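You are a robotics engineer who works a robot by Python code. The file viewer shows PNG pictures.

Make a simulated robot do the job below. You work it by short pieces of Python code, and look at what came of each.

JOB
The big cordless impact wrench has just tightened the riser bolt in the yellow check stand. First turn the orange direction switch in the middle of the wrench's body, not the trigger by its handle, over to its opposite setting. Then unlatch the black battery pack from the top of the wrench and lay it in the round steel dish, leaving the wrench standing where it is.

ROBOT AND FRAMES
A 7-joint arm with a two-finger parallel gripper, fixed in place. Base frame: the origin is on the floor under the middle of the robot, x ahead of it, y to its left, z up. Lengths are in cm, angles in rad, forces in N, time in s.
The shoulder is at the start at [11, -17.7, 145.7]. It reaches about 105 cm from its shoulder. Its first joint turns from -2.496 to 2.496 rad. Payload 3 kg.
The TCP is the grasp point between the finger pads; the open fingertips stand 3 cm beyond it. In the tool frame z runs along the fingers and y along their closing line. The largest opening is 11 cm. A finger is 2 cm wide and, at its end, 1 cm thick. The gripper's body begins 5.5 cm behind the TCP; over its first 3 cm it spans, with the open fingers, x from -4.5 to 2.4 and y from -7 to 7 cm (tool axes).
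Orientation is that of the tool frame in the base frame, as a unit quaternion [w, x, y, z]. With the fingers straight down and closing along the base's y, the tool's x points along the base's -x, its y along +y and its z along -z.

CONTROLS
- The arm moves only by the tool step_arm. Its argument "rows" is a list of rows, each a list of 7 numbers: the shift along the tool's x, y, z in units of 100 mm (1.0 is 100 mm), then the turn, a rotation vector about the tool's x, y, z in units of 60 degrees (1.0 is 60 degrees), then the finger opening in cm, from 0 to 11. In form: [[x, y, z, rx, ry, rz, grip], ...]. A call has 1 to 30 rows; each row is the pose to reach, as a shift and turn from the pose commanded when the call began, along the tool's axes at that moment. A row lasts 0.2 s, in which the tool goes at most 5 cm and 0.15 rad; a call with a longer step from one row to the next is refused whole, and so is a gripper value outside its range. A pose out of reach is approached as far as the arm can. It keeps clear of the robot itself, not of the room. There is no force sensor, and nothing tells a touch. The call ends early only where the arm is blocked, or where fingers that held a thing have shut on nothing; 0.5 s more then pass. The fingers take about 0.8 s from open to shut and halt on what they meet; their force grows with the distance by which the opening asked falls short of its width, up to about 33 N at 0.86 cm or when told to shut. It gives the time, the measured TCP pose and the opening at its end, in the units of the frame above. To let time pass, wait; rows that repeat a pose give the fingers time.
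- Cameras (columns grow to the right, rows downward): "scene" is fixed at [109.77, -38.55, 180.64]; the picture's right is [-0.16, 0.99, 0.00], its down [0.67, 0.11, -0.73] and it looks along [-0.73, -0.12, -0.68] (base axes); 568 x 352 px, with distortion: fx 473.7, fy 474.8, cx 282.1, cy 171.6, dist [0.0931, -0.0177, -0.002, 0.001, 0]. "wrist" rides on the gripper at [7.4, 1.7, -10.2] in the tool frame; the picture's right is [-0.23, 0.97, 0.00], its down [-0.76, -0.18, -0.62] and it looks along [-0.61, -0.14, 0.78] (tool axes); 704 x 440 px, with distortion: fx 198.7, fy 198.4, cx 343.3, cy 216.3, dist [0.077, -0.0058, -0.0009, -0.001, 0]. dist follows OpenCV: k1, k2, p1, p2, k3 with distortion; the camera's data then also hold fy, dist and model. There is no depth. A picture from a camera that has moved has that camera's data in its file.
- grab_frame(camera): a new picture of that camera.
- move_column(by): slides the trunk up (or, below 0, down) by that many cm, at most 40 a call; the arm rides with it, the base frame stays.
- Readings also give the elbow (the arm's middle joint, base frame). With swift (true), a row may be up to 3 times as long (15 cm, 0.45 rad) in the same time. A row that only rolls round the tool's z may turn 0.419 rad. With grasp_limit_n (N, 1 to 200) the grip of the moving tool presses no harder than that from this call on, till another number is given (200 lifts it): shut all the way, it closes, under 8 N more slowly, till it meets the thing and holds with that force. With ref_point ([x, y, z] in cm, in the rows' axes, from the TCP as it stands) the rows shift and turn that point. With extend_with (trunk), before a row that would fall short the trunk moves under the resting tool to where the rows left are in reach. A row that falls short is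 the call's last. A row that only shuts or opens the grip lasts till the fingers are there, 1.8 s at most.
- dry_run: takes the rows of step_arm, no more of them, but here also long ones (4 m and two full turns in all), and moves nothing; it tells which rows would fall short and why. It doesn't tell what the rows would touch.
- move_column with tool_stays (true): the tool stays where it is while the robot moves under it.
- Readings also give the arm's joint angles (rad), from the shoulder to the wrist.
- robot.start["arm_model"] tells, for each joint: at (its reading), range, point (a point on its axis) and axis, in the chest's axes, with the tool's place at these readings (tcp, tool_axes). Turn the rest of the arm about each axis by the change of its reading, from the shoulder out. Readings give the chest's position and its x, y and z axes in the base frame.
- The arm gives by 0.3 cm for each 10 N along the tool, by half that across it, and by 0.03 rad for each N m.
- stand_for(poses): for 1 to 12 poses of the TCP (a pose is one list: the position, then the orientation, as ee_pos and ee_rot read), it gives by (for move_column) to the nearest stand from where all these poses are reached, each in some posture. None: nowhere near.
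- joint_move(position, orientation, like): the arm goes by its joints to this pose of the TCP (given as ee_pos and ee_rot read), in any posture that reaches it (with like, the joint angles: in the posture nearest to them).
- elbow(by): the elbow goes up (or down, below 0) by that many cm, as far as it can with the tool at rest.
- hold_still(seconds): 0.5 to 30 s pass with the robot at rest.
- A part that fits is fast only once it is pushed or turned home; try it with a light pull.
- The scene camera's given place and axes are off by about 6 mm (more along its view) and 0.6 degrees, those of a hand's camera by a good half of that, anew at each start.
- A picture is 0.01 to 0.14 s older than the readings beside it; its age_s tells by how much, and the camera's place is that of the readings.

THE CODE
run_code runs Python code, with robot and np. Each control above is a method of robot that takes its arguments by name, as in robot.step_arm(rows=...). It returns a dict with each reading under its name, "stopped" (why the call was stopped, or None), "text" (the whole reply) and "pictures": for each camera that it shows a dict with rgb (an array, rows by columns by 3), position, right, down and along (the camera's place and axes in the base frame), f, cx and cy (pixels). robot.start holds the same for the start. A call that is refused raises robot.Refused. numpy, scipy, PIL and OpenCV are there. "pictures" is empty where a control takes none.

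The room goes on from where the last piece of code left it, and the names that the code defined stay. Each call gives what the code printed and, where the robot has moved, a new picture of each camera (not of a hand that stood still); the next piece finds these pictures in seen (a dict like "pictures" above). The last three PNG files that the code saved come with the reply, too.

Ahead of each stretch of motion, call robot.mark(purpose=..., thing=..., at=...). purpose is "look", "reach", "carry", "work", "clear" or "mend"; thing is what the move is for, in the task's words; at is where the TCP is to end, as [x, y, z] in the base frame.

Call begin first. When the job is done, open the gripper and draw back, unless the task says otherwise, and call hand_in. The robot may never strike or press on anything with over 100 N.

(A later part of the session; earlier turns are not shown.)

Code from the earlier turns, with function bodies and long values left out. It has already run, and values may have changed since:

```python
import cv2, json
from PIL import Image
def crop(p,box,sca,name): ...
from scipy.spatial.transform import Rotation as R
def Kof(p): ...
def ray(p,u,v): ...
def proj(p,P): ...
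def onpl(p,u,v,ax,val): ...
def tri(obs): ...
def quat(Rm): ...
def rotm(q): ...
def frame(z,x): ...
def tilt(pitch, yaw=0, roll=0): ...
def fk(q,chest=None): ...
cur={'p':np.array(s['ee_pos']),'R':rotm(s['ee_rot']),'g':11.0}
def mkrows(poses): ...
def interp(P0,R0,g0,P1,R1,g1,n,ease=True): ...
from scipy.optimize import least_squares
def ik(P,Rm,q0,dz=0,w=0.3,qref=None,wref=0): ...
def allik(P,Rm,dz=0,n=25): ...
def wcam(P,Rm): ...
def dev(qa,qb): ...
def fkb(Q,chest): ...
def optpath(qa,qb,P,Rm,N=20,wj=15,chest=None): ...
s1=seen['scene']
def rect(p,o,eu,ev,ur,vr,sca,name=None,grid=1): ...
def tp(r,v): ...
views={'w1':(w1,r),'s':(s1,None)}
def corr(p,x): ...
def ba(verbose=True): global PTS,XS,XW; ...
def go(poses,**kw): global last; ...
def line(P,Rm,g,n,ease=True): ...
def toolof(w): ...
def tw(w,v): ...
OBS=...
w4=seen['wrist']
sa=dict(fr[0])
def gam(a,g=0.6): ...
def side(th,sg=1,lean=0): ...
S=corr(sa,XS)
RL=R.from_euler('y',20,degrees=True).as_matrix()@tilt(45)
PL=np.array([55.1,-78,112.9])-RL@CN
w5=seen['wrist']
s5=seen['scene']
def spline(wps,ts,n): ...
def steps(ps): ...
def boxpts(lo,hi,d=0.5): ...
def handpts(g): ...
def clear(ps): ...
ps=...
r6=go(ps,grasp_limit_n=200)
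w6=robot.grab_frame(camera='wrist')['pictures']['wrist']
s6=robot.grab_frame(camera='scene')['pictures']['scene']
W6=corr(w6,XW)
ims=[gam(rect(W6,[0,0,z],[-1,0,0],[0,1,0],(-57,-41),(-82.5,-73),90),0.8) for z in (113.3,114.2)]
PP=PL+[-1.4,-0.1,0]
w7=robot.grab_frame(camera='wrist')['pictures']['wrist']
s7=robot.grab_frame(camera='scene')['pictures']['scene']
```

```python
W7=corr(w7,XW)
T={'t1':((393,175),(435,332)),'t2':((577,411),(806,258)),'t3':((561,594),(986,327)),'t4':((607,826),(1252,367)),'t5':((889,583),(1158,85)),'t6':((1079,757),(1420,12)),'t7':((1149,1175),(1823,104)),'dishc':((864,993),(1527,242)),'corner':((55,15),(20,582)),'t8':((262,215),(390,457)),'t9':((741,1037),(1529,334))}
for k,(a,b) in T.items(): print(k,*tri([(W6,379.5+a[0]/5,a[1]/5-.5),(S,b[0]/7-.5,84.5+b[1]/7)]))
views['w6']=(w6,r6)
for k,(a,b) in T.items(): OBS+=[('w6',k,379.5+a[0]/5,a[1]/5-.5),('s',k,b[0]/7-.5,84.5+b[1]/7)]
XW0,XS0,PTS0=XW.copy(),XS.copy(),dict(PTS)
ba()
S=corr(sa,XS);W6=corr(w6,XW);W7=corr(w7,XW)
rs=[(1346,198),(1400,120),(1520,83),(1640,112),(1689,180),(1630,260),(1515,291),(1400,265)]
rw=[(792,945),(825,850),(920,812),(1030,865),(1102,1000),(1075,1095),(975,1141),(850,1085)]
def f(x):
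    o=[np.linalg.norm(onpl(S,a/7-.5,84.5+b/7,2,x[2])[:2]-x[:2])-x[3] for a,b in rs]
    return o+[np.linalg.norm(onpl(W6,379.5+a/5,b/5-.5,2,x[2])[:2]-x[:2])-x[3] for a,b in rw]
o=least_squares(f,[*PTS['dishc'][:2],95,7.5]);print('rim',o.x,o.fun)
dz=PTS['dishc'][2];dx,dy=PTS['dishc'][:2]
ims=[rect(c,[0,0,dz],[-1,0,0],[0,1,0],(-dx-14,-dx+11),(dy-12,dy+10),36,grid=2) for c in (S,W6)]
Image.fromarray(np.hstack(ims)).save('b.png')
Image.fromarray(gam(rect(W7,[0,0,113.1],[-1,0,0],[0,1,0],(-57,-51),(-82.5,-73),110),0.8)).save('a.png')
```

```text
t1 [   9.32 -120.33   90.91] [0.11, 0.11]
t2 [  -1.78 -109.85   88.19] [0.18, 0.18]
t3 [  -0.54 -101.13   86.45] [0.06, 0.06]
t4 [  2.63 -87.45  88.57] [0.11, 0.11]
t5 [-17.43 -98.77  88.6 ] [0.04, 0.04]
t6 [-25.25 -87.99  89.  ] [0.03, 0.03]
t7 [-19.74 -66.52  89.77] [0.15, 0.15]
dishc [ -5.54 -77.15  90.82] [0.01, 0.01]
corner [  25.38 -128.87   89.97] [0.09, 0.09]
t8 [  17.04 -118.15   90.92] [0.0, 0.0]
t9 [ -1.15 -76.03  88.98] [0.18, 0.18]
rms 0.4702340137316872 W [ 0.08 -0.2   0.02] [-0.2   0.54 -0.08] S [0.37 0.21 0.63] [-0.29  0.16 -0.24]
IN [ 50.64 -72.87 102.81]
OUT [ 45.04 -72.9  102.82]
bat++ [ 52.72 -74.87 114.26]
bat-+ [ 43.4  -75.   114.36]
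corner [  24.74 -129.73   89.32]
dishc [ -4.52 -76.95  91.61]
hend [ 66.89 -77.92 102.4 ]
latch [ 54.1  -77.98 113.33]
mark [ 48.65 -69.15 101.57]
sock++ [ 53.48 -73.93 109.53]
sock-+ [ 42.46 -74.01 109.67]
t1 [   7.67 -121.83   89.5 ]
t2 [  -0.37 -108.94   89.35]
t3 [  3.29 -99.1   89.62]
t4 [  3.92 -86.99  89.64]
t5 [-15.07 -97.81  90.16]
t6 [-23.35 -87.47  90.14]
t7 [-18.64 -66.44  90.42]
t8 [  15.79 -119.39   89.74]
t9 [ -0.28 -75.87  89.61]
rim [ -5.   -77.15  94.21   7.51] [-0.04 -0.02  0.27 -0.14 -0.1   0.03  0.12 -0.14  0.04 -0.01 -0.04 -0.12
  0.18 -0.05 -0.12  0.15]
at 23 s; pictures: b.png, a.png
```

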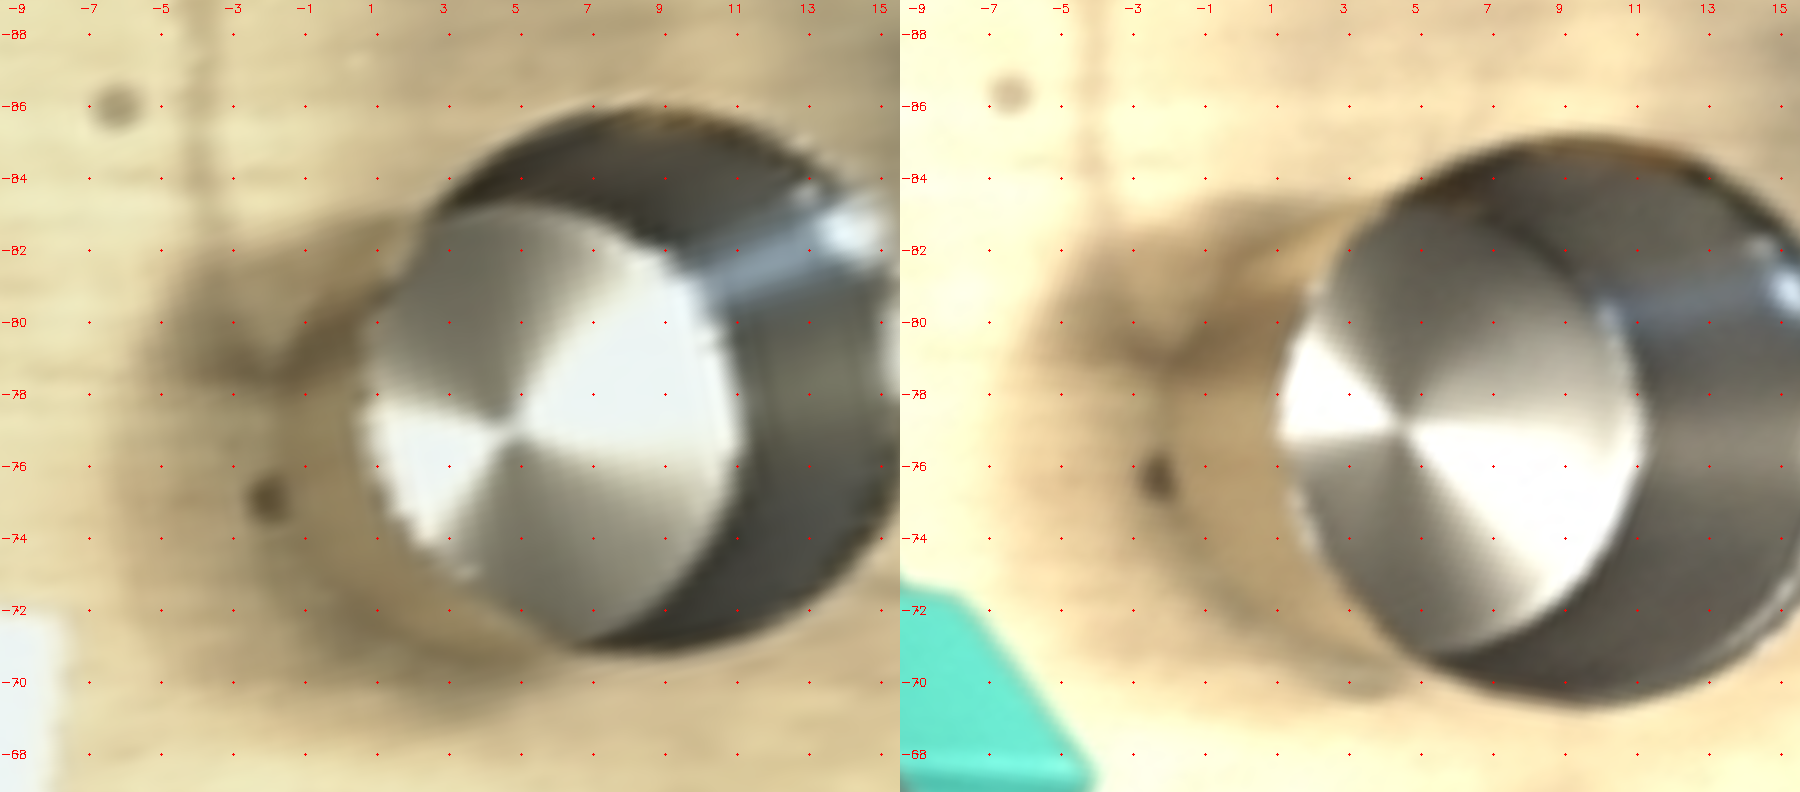

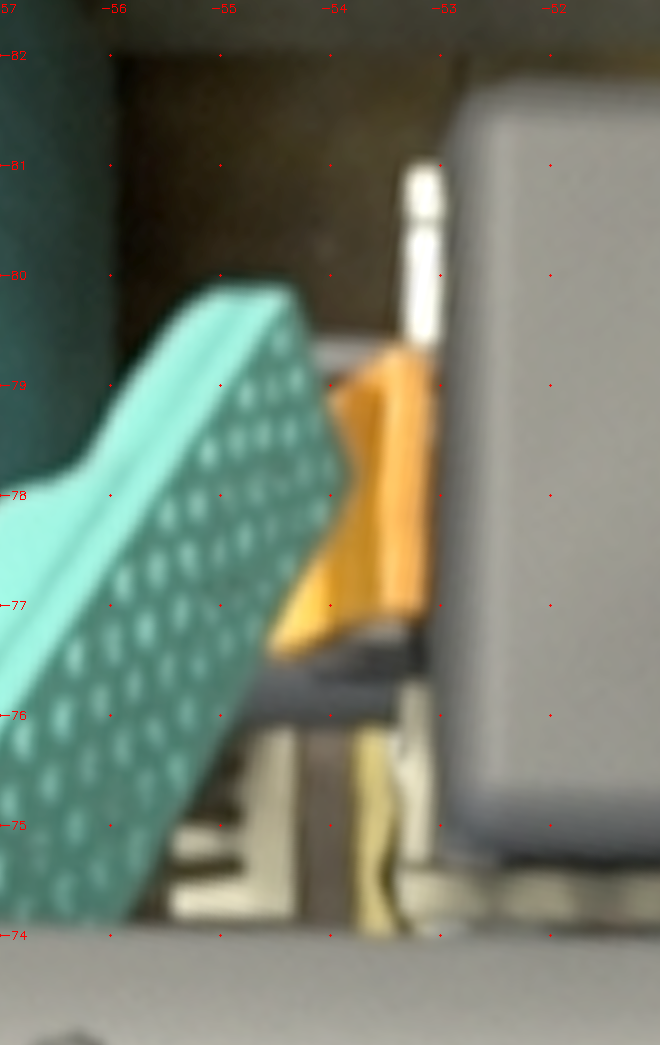

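```python
CN2=np.array([-1,-5.395,3.]);C0=cur['p']+cur['R']@CN2;print(C0)
ps=[]
for a,dx_,dz_ in [(18,0,0),(14.5,0,0),(11,0,0),(8.5,0,0),(6.5,.02,-.02),(4.5,.07,-.08),(2.5,.14,-.18),(1,.2,-.28),(0,.25,-.35)]:
    Rm=R.from_euler('y',a,degrees=True).as_matrix()@tilt(45)
    ps.append((C0+[dx_,0,dz_]-Rm@CN2,Rm,11))
    print(a,ps[-1][0]+Rm@[-1,5.395,3])
PG=ps[-1][0]
print(robot.dry_run(rows=mkrows(ps+[(PG+[0,0,6],tilt(45),11)]))['text'])
robot.mark(purpose="reach",thing="black battery pack",at=[float(v) for v in PG])
r8=go(ps)
def look():
    w=robot.grab_frame(camera='wrist')['pictures']['wrist'];s_=robot.grab_frame(camera='scene')['pictures']['scene']
    crop(w,(220,120,470,290),7,'a.png');crop(gam(s_['rgb'],.75),(75,130,200,250),9,'b.png');print(toolof(w)[0]);return w,s_
w8,s8=look()
```

```text
[ 53.6  -78.1  112.94]
18 [ 43.34 -78.1  116.27]
14.5 [ 43.16 -78.1  115.64]
11 [ 43.01 -78.1  114.99]
8.5 [ 42.93 -78.1  114.53]
6.5 [ 42.9  -78.1  114.14]
4.5 [ 42.91 -78.1  113.7 ]
2.5 [ 42.96 -78.1  113.23]
1 [ 43.01 -78.1  112.84]
0 [ 43.06 -78.1  112.59]
every row is in reach
time_s: 25.6
ee_pos: [48.44, -76.75, 115.46]
ee_rot: [-0.272, -0.653, 0.654, -0.269]
gripper_width: 10.83
joint angles: [1.264, 0.318, -0.464, 0.333, 2.019, 0.552, 0.394]
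elbow: [39.85, -43.22, 120.66]
joints allow a turn about the tool's z of: [2.618, -3.491]
trunk travel left (down, up): [-76.4, 12.6]
chest position: [0.17, -0.26, 137.3]
chest axes: [[1.0, -0.0001, -0.0011], [0.0001, 1.0, 0.0029], [0.0011, -0.0029, 1.0]]
stopped None err [-0.02 -0.06  0.05] [-0.26 -0.03 -0.02]
[ 48.48 -76.79 115.45]
at 26 s; pictures: scene, wrist, a.png, b.png
```

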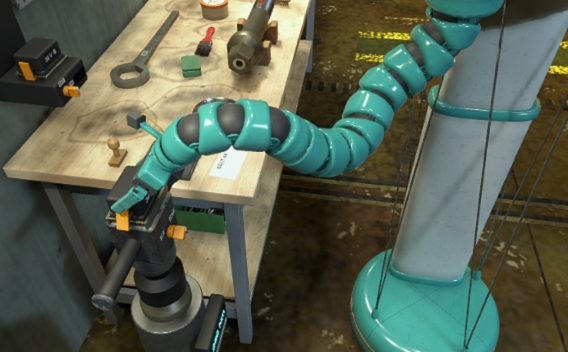

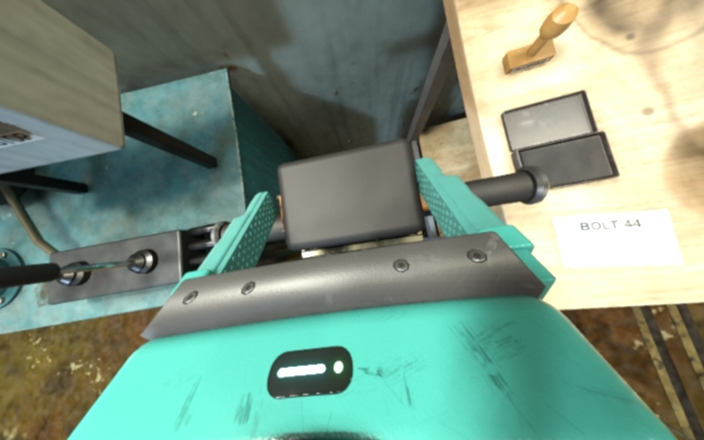

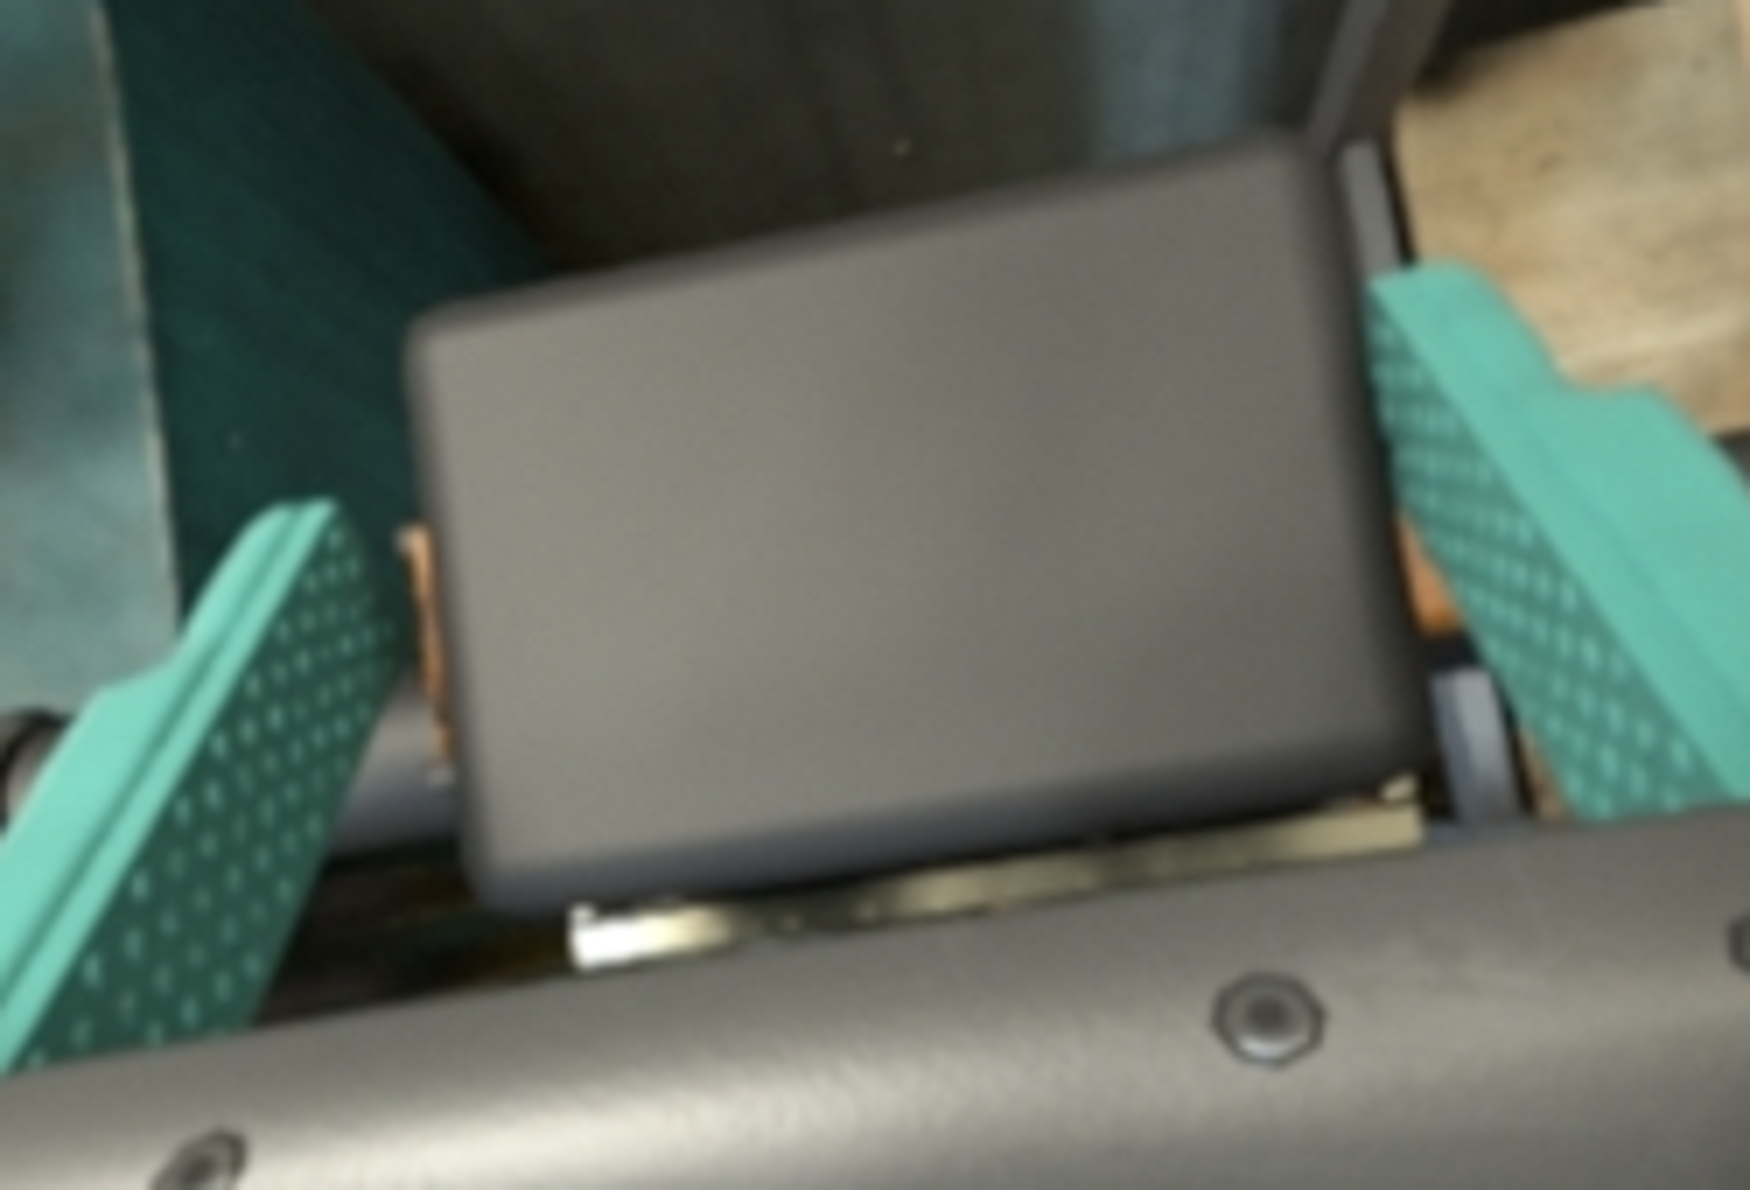

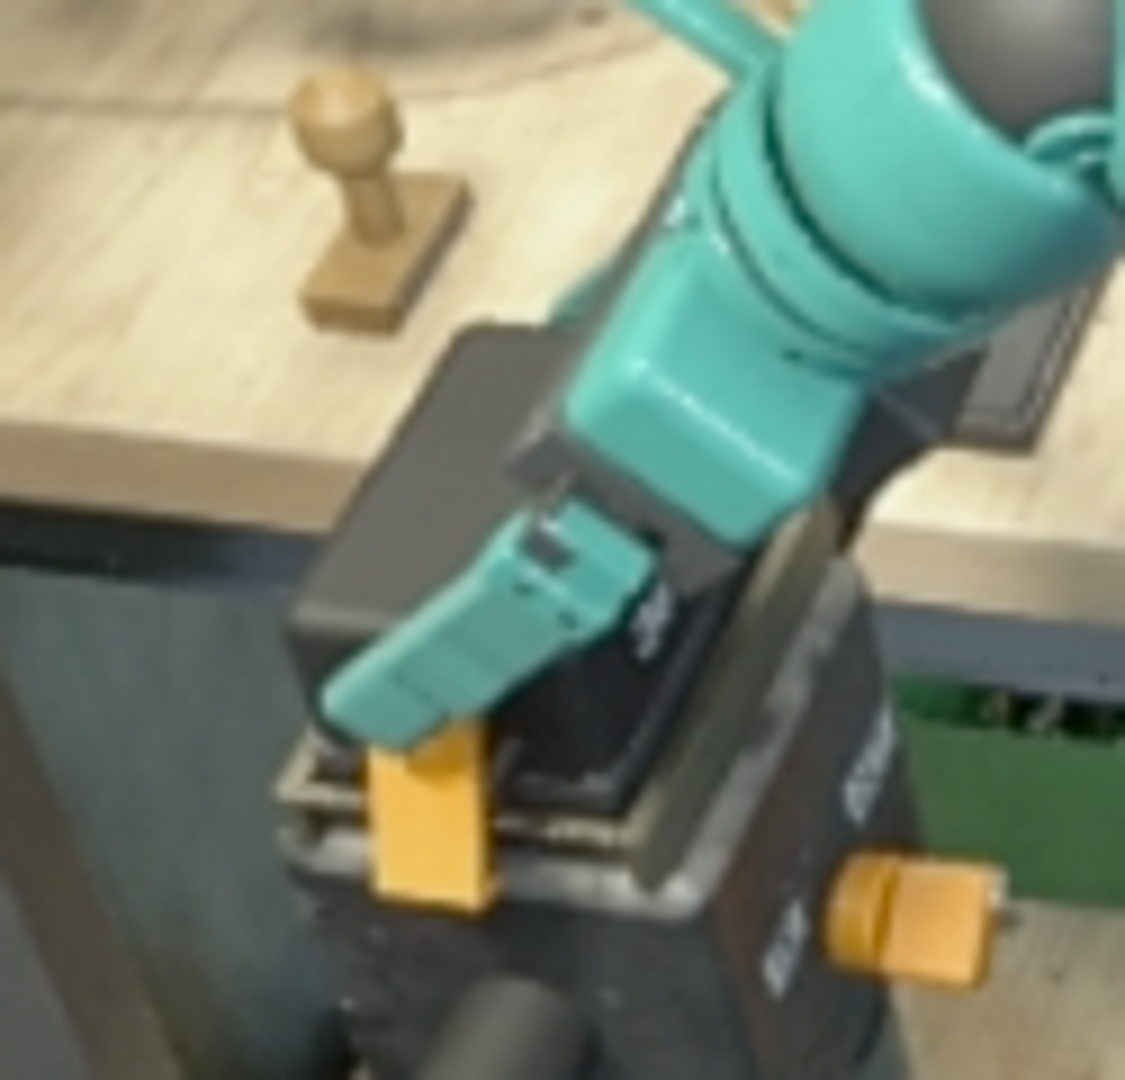

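```python
robot.mark(purpose="carry",thing="black battery pack",at=[float(v) for v in PG+[0,0,1.4]])
RG_=tilt(45)
r9=go([(PG,RG_,0)]+interp(PG,RG_,0,PG+[0,0,1.4],RG_,0,4))
w9,s9=look()
```

```text
time_s: 27.7
ee_pos: [48.19, -76.81, 116.27]
ee_rot: [-0.267, -0.653, 0.656, -0.269]
gripper_width: 9.99
joint angles: [1.267, 0.323, -0.468, 0.335, 2.023, 0.56, 0.389]
elbow: [40.17, -43.57, 121.38]
joints allow a turn about the tool's z of: [2.618, -3.491]
trunk travel left (down, up): [-76.4, 12.6]
chest position: [0.08, -0.62, 137.14]
chest axes: [[1.0, -0.0002, -0.0008], [0.0002, 1.0, 0.0039], [0.0008, -0.0039, 1.0]]
stopped None err [-0.27 -0.12 -0.54] [ 0.06 -0.46  0.29]
[ 48.13 -76.95 116.14]
at 28 s; pictures: scene, wrist, a.png, b.png
```

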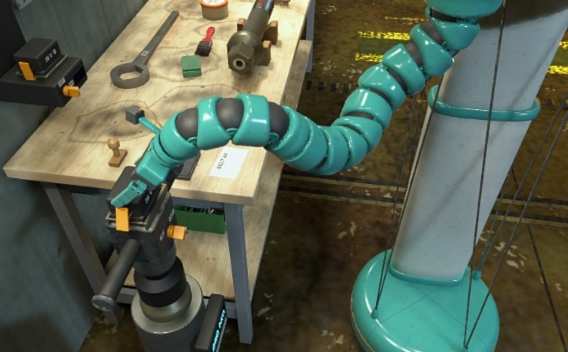

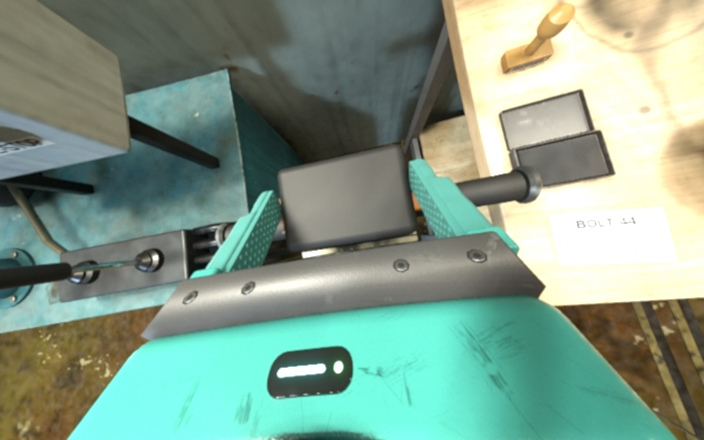

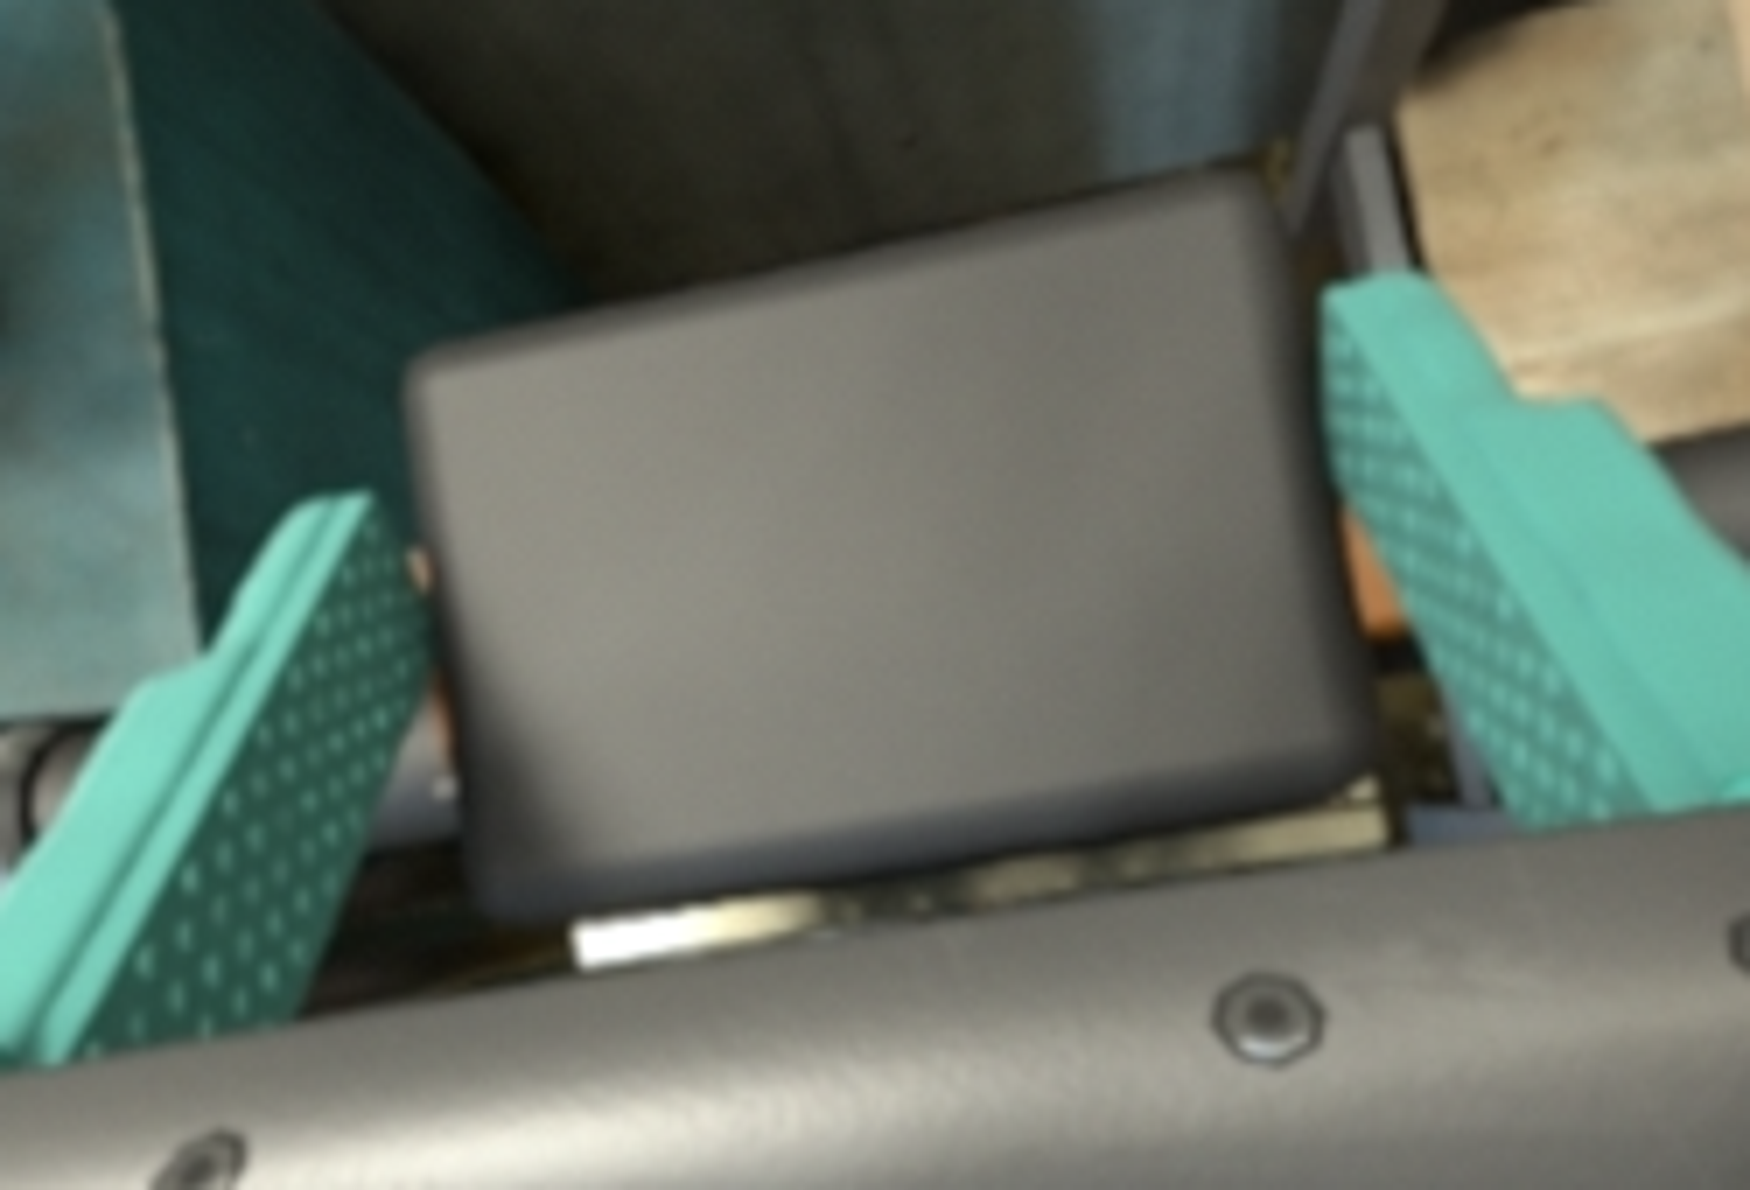

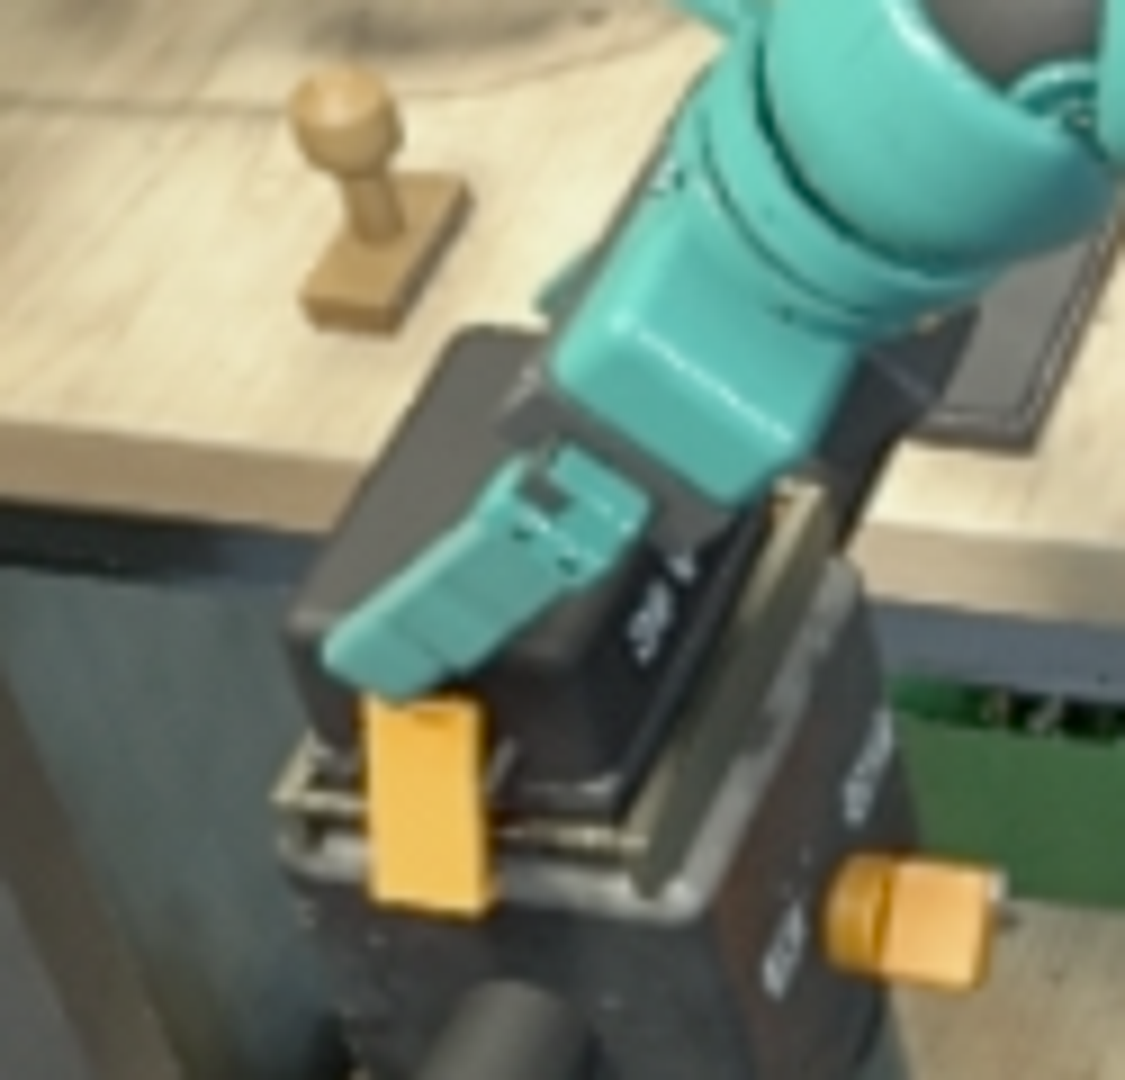

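```python
crop(gam(w4['rgb'],.55),(190,0,370,120),9,'a.png')
crop(gam(w5['rgb'],.55),(190,0,370,120),9,'b.png')
A=np.hstack([gam(x['rgb'][160:240,100:175]) for x in (s1,s8,s9)]);crop(A,(0,0,225,80),9,'c.png')
print(w4['position'],w5['position'])
```

```text
[ 41.41 -57.9  104.47] [ 41.49 -54.2  104.46]
at 28 s; pictures: a.png, b.png
```

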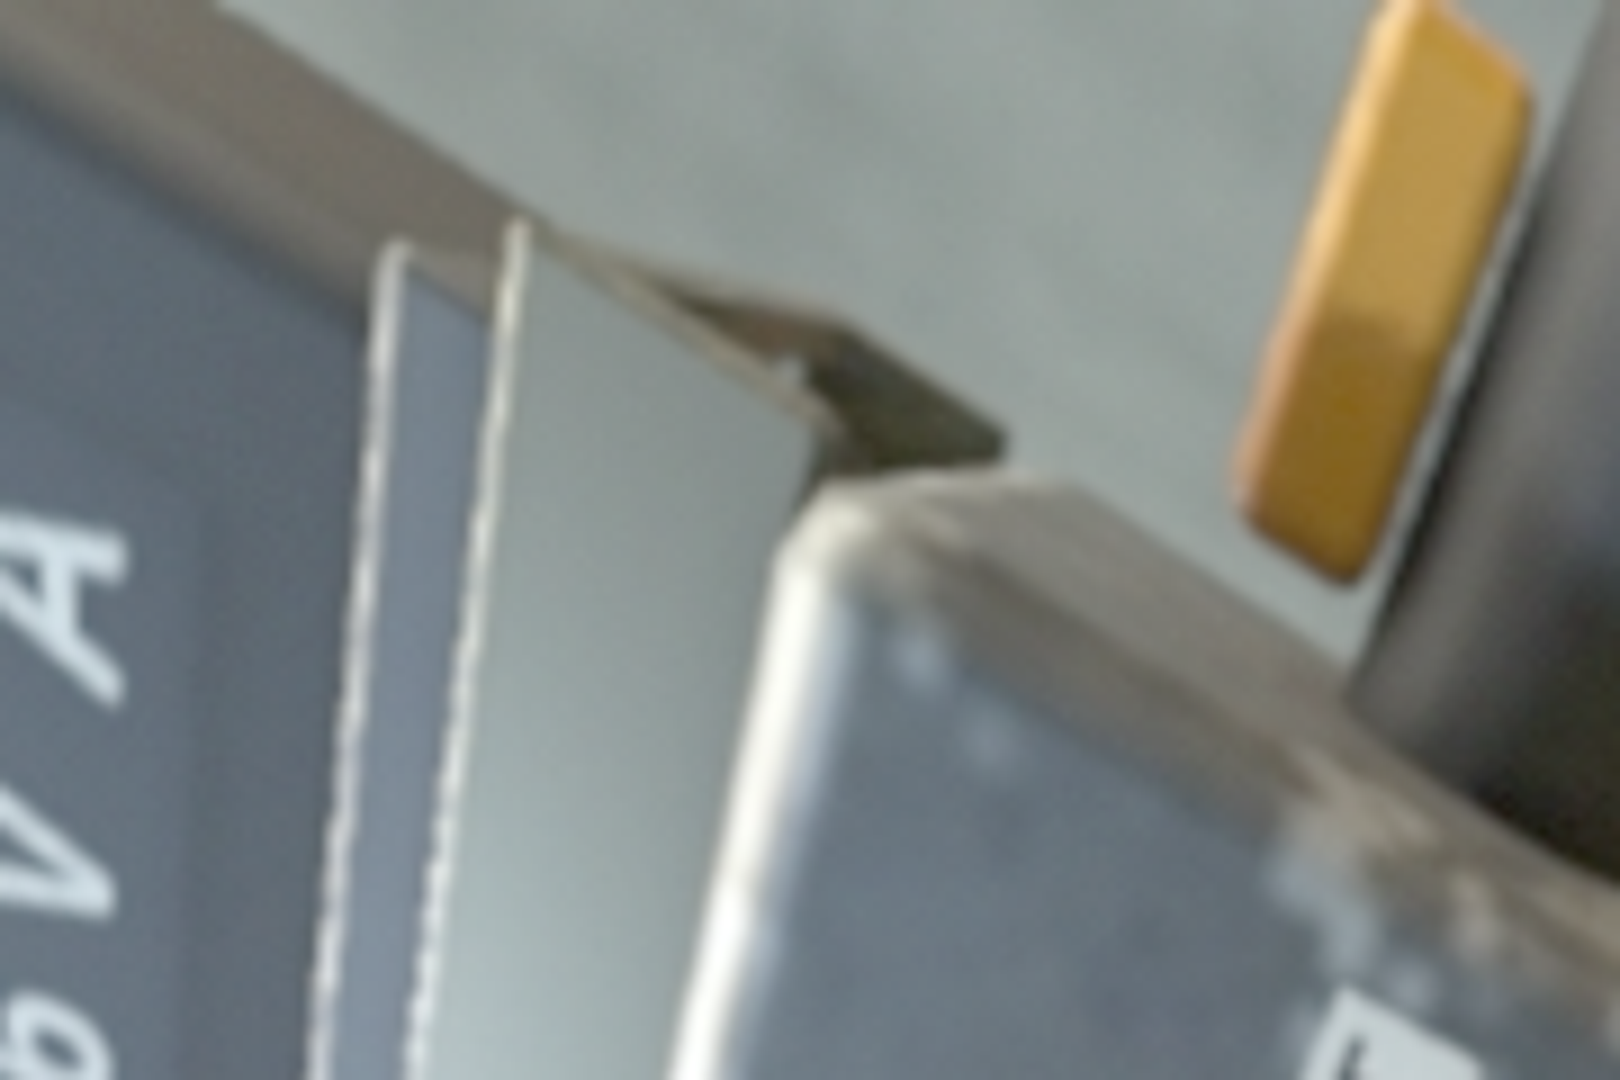

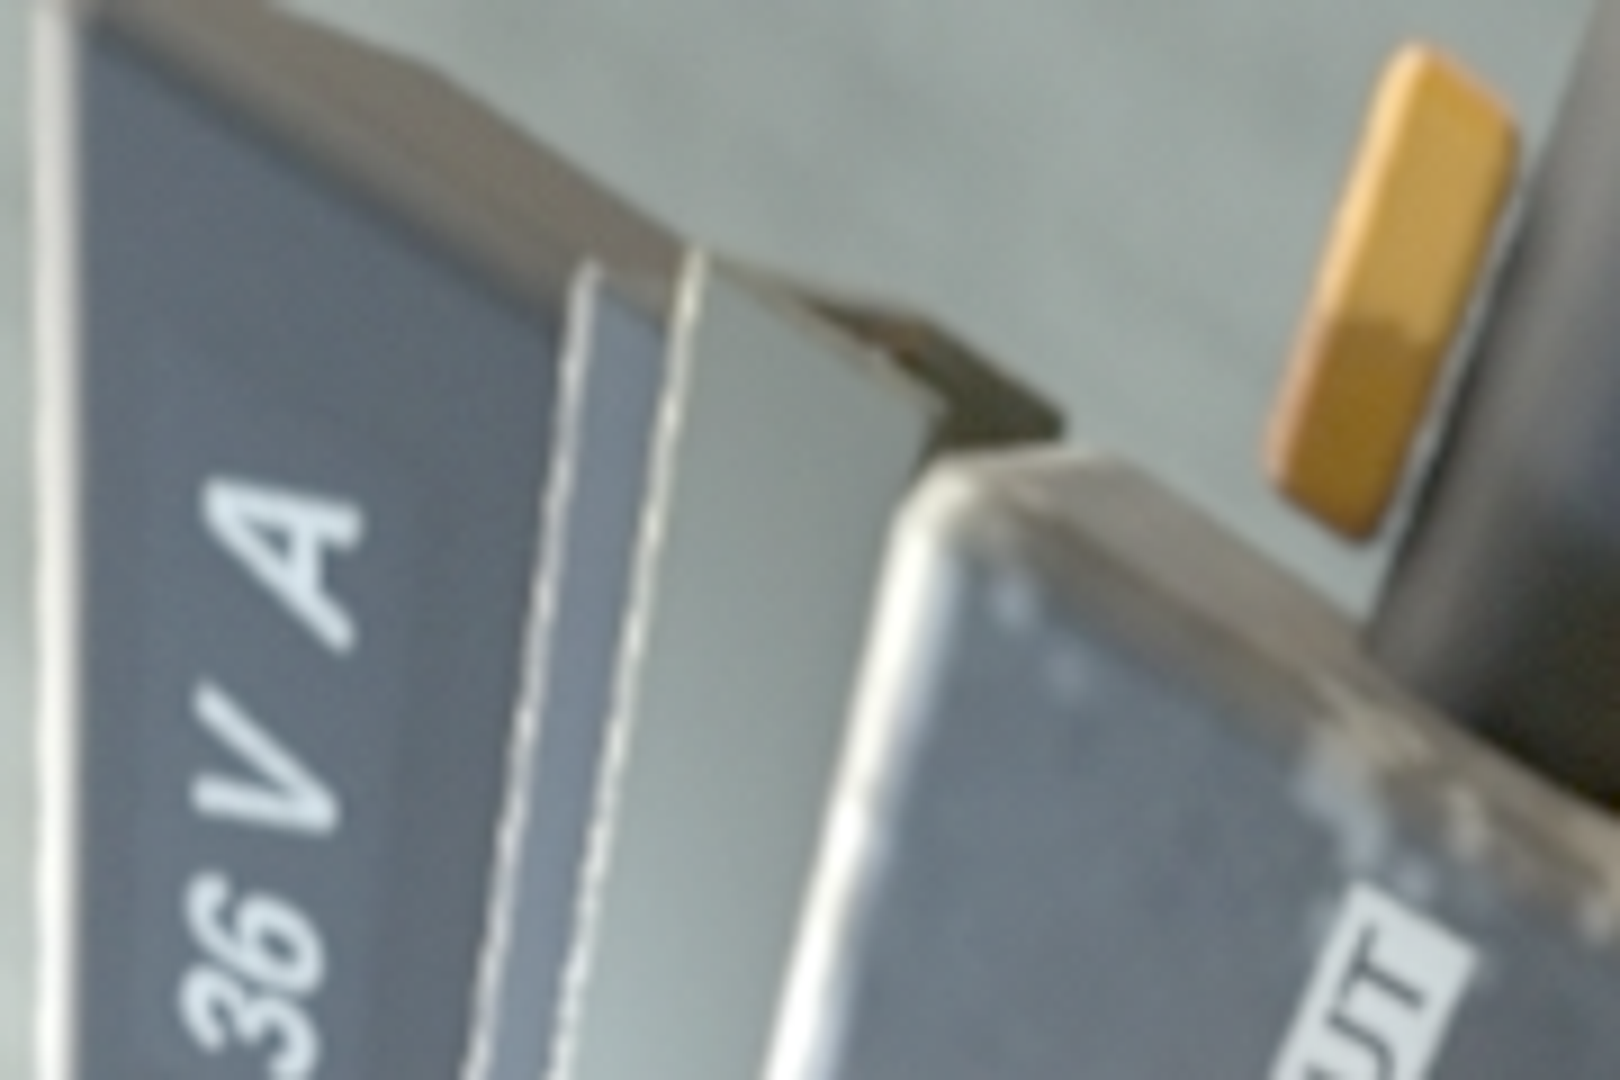

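View /workdir/runs/start0/c.png

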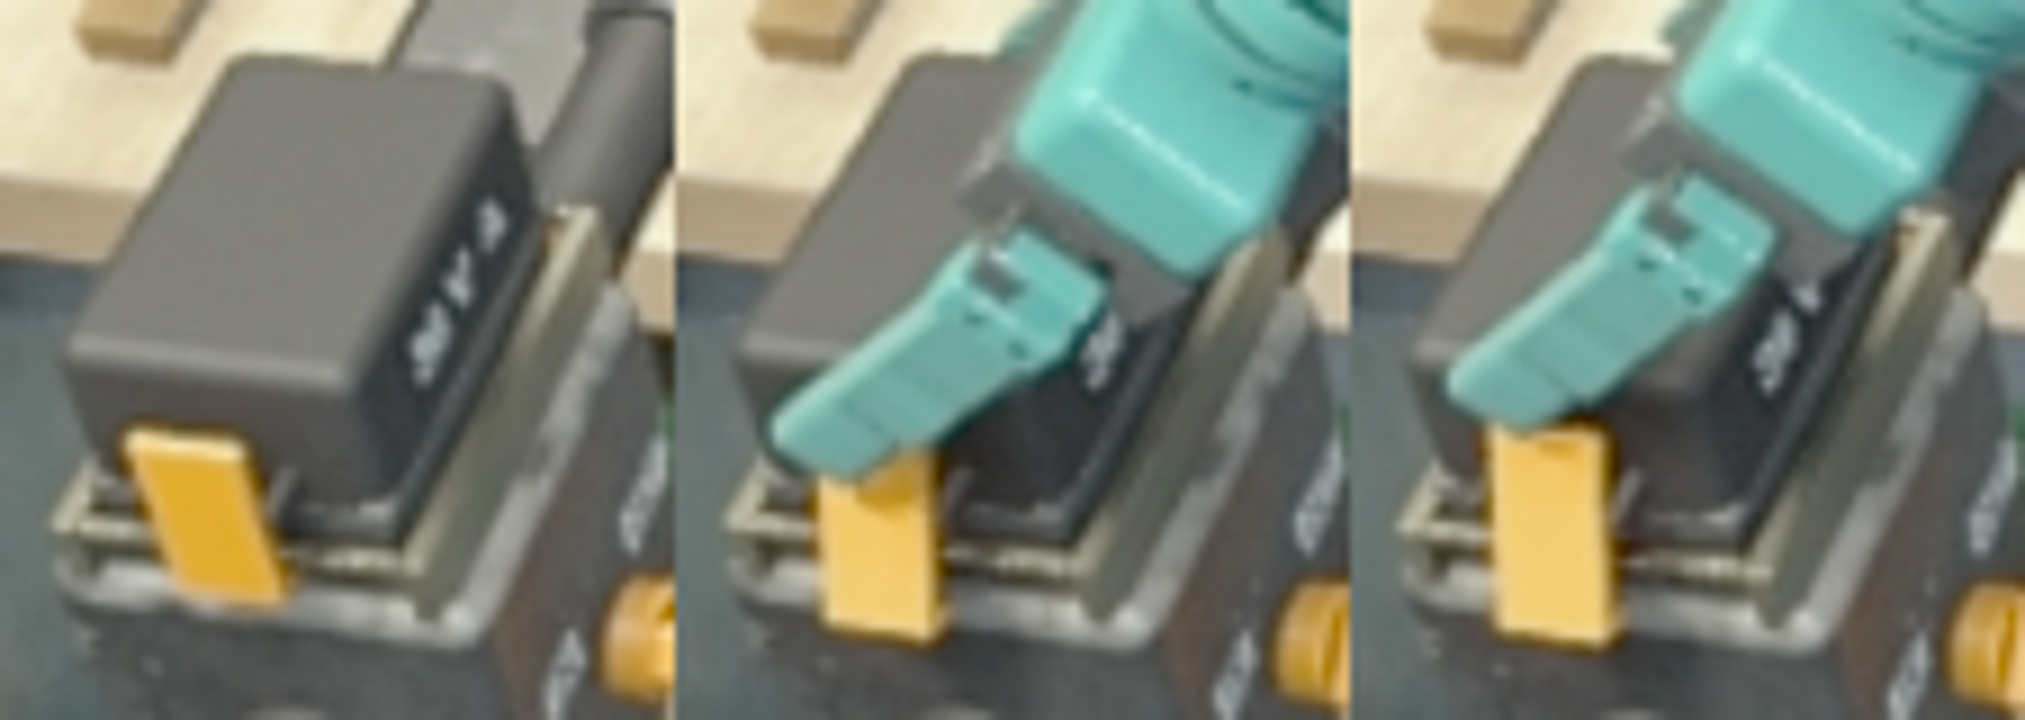

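```python
def shift(a,b,box):
    x0,y0,x1,y1=box
    A=cv2.cvtColor(a['rgb'],cv2.COLOR_RGB2GRAY).astype(np.float32);B=cv2.cvtColor(b['rgb'],cv2.COLOR_RGB2GRAY).astype(np.float32)
    M=np.array([[1,0,x0],[0,1,y0]],np.float32)
    cc,M=cv2.findTransformECC(A[y0:y1,x0:x1].copy(),B,M,cv2.MOTION_TRANSLATION,(3,100,1e-6),None,1)
    return M[:,2]-[x0,y0],round(cc,2)
for nm,bx in [('handle',(88,280,125,315)),('knob',(163,220,192,244)),('stamp',(103,135,130,168)),('ring',(130,300,200,340)),('batcorner',(100,186,112,206))]:
    print(nm,[shift(s5,x,bx) for x in (s1,s8,s9)])
ims=[gam(rect(corr(w,XW),[0,0,114.2],[-1,0,0],[0,1,0],(-57,-41),(-82.5,-73),80),0.7) for w in (w8,w9)]
Image.fromarray(np.vstack(ims)).save('a.png')
ims=[gam(rect(corr(w,XW),[0,0,109.6],[-1,0,0],[0,1,0],(-57,-41),(-77,-72),80),0.7) for w in (w6,w8,w9)]
Image.fromarray(np.vstack(ims)).save('b.png')
```

```text
handle [(array([1.24, 0.17]), 0.99), (array([0.01, 0.  ]), 1.0), (array([0.31, 0.6 ]), 0.99)]
knob [(array([-0.05,  0.7 ]), 0.87), (array([0.21, 0.16]), 0.97), (array([-0.01,  0.41]), 0.97)]
stamp [(array([-0.01,  0.01]), 1.0), (array([0.01, 0.03]), 1.0), (array([-0.01,  0.08]), 1.0)]
ring [(array([ 0.01, -0.01]), 1.0), (array([0.01, 0.01]), 1.0), (array([ 0.01, -0.01]), 1.0)]
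batcorner [(array([ 0.26, -0.03]), 0.99), (array([ 0.  , -0.14]), 0.97), (array([-0.89, -0.08]), 0.95)]
at 28 s; pictures: a.png, b.png
```

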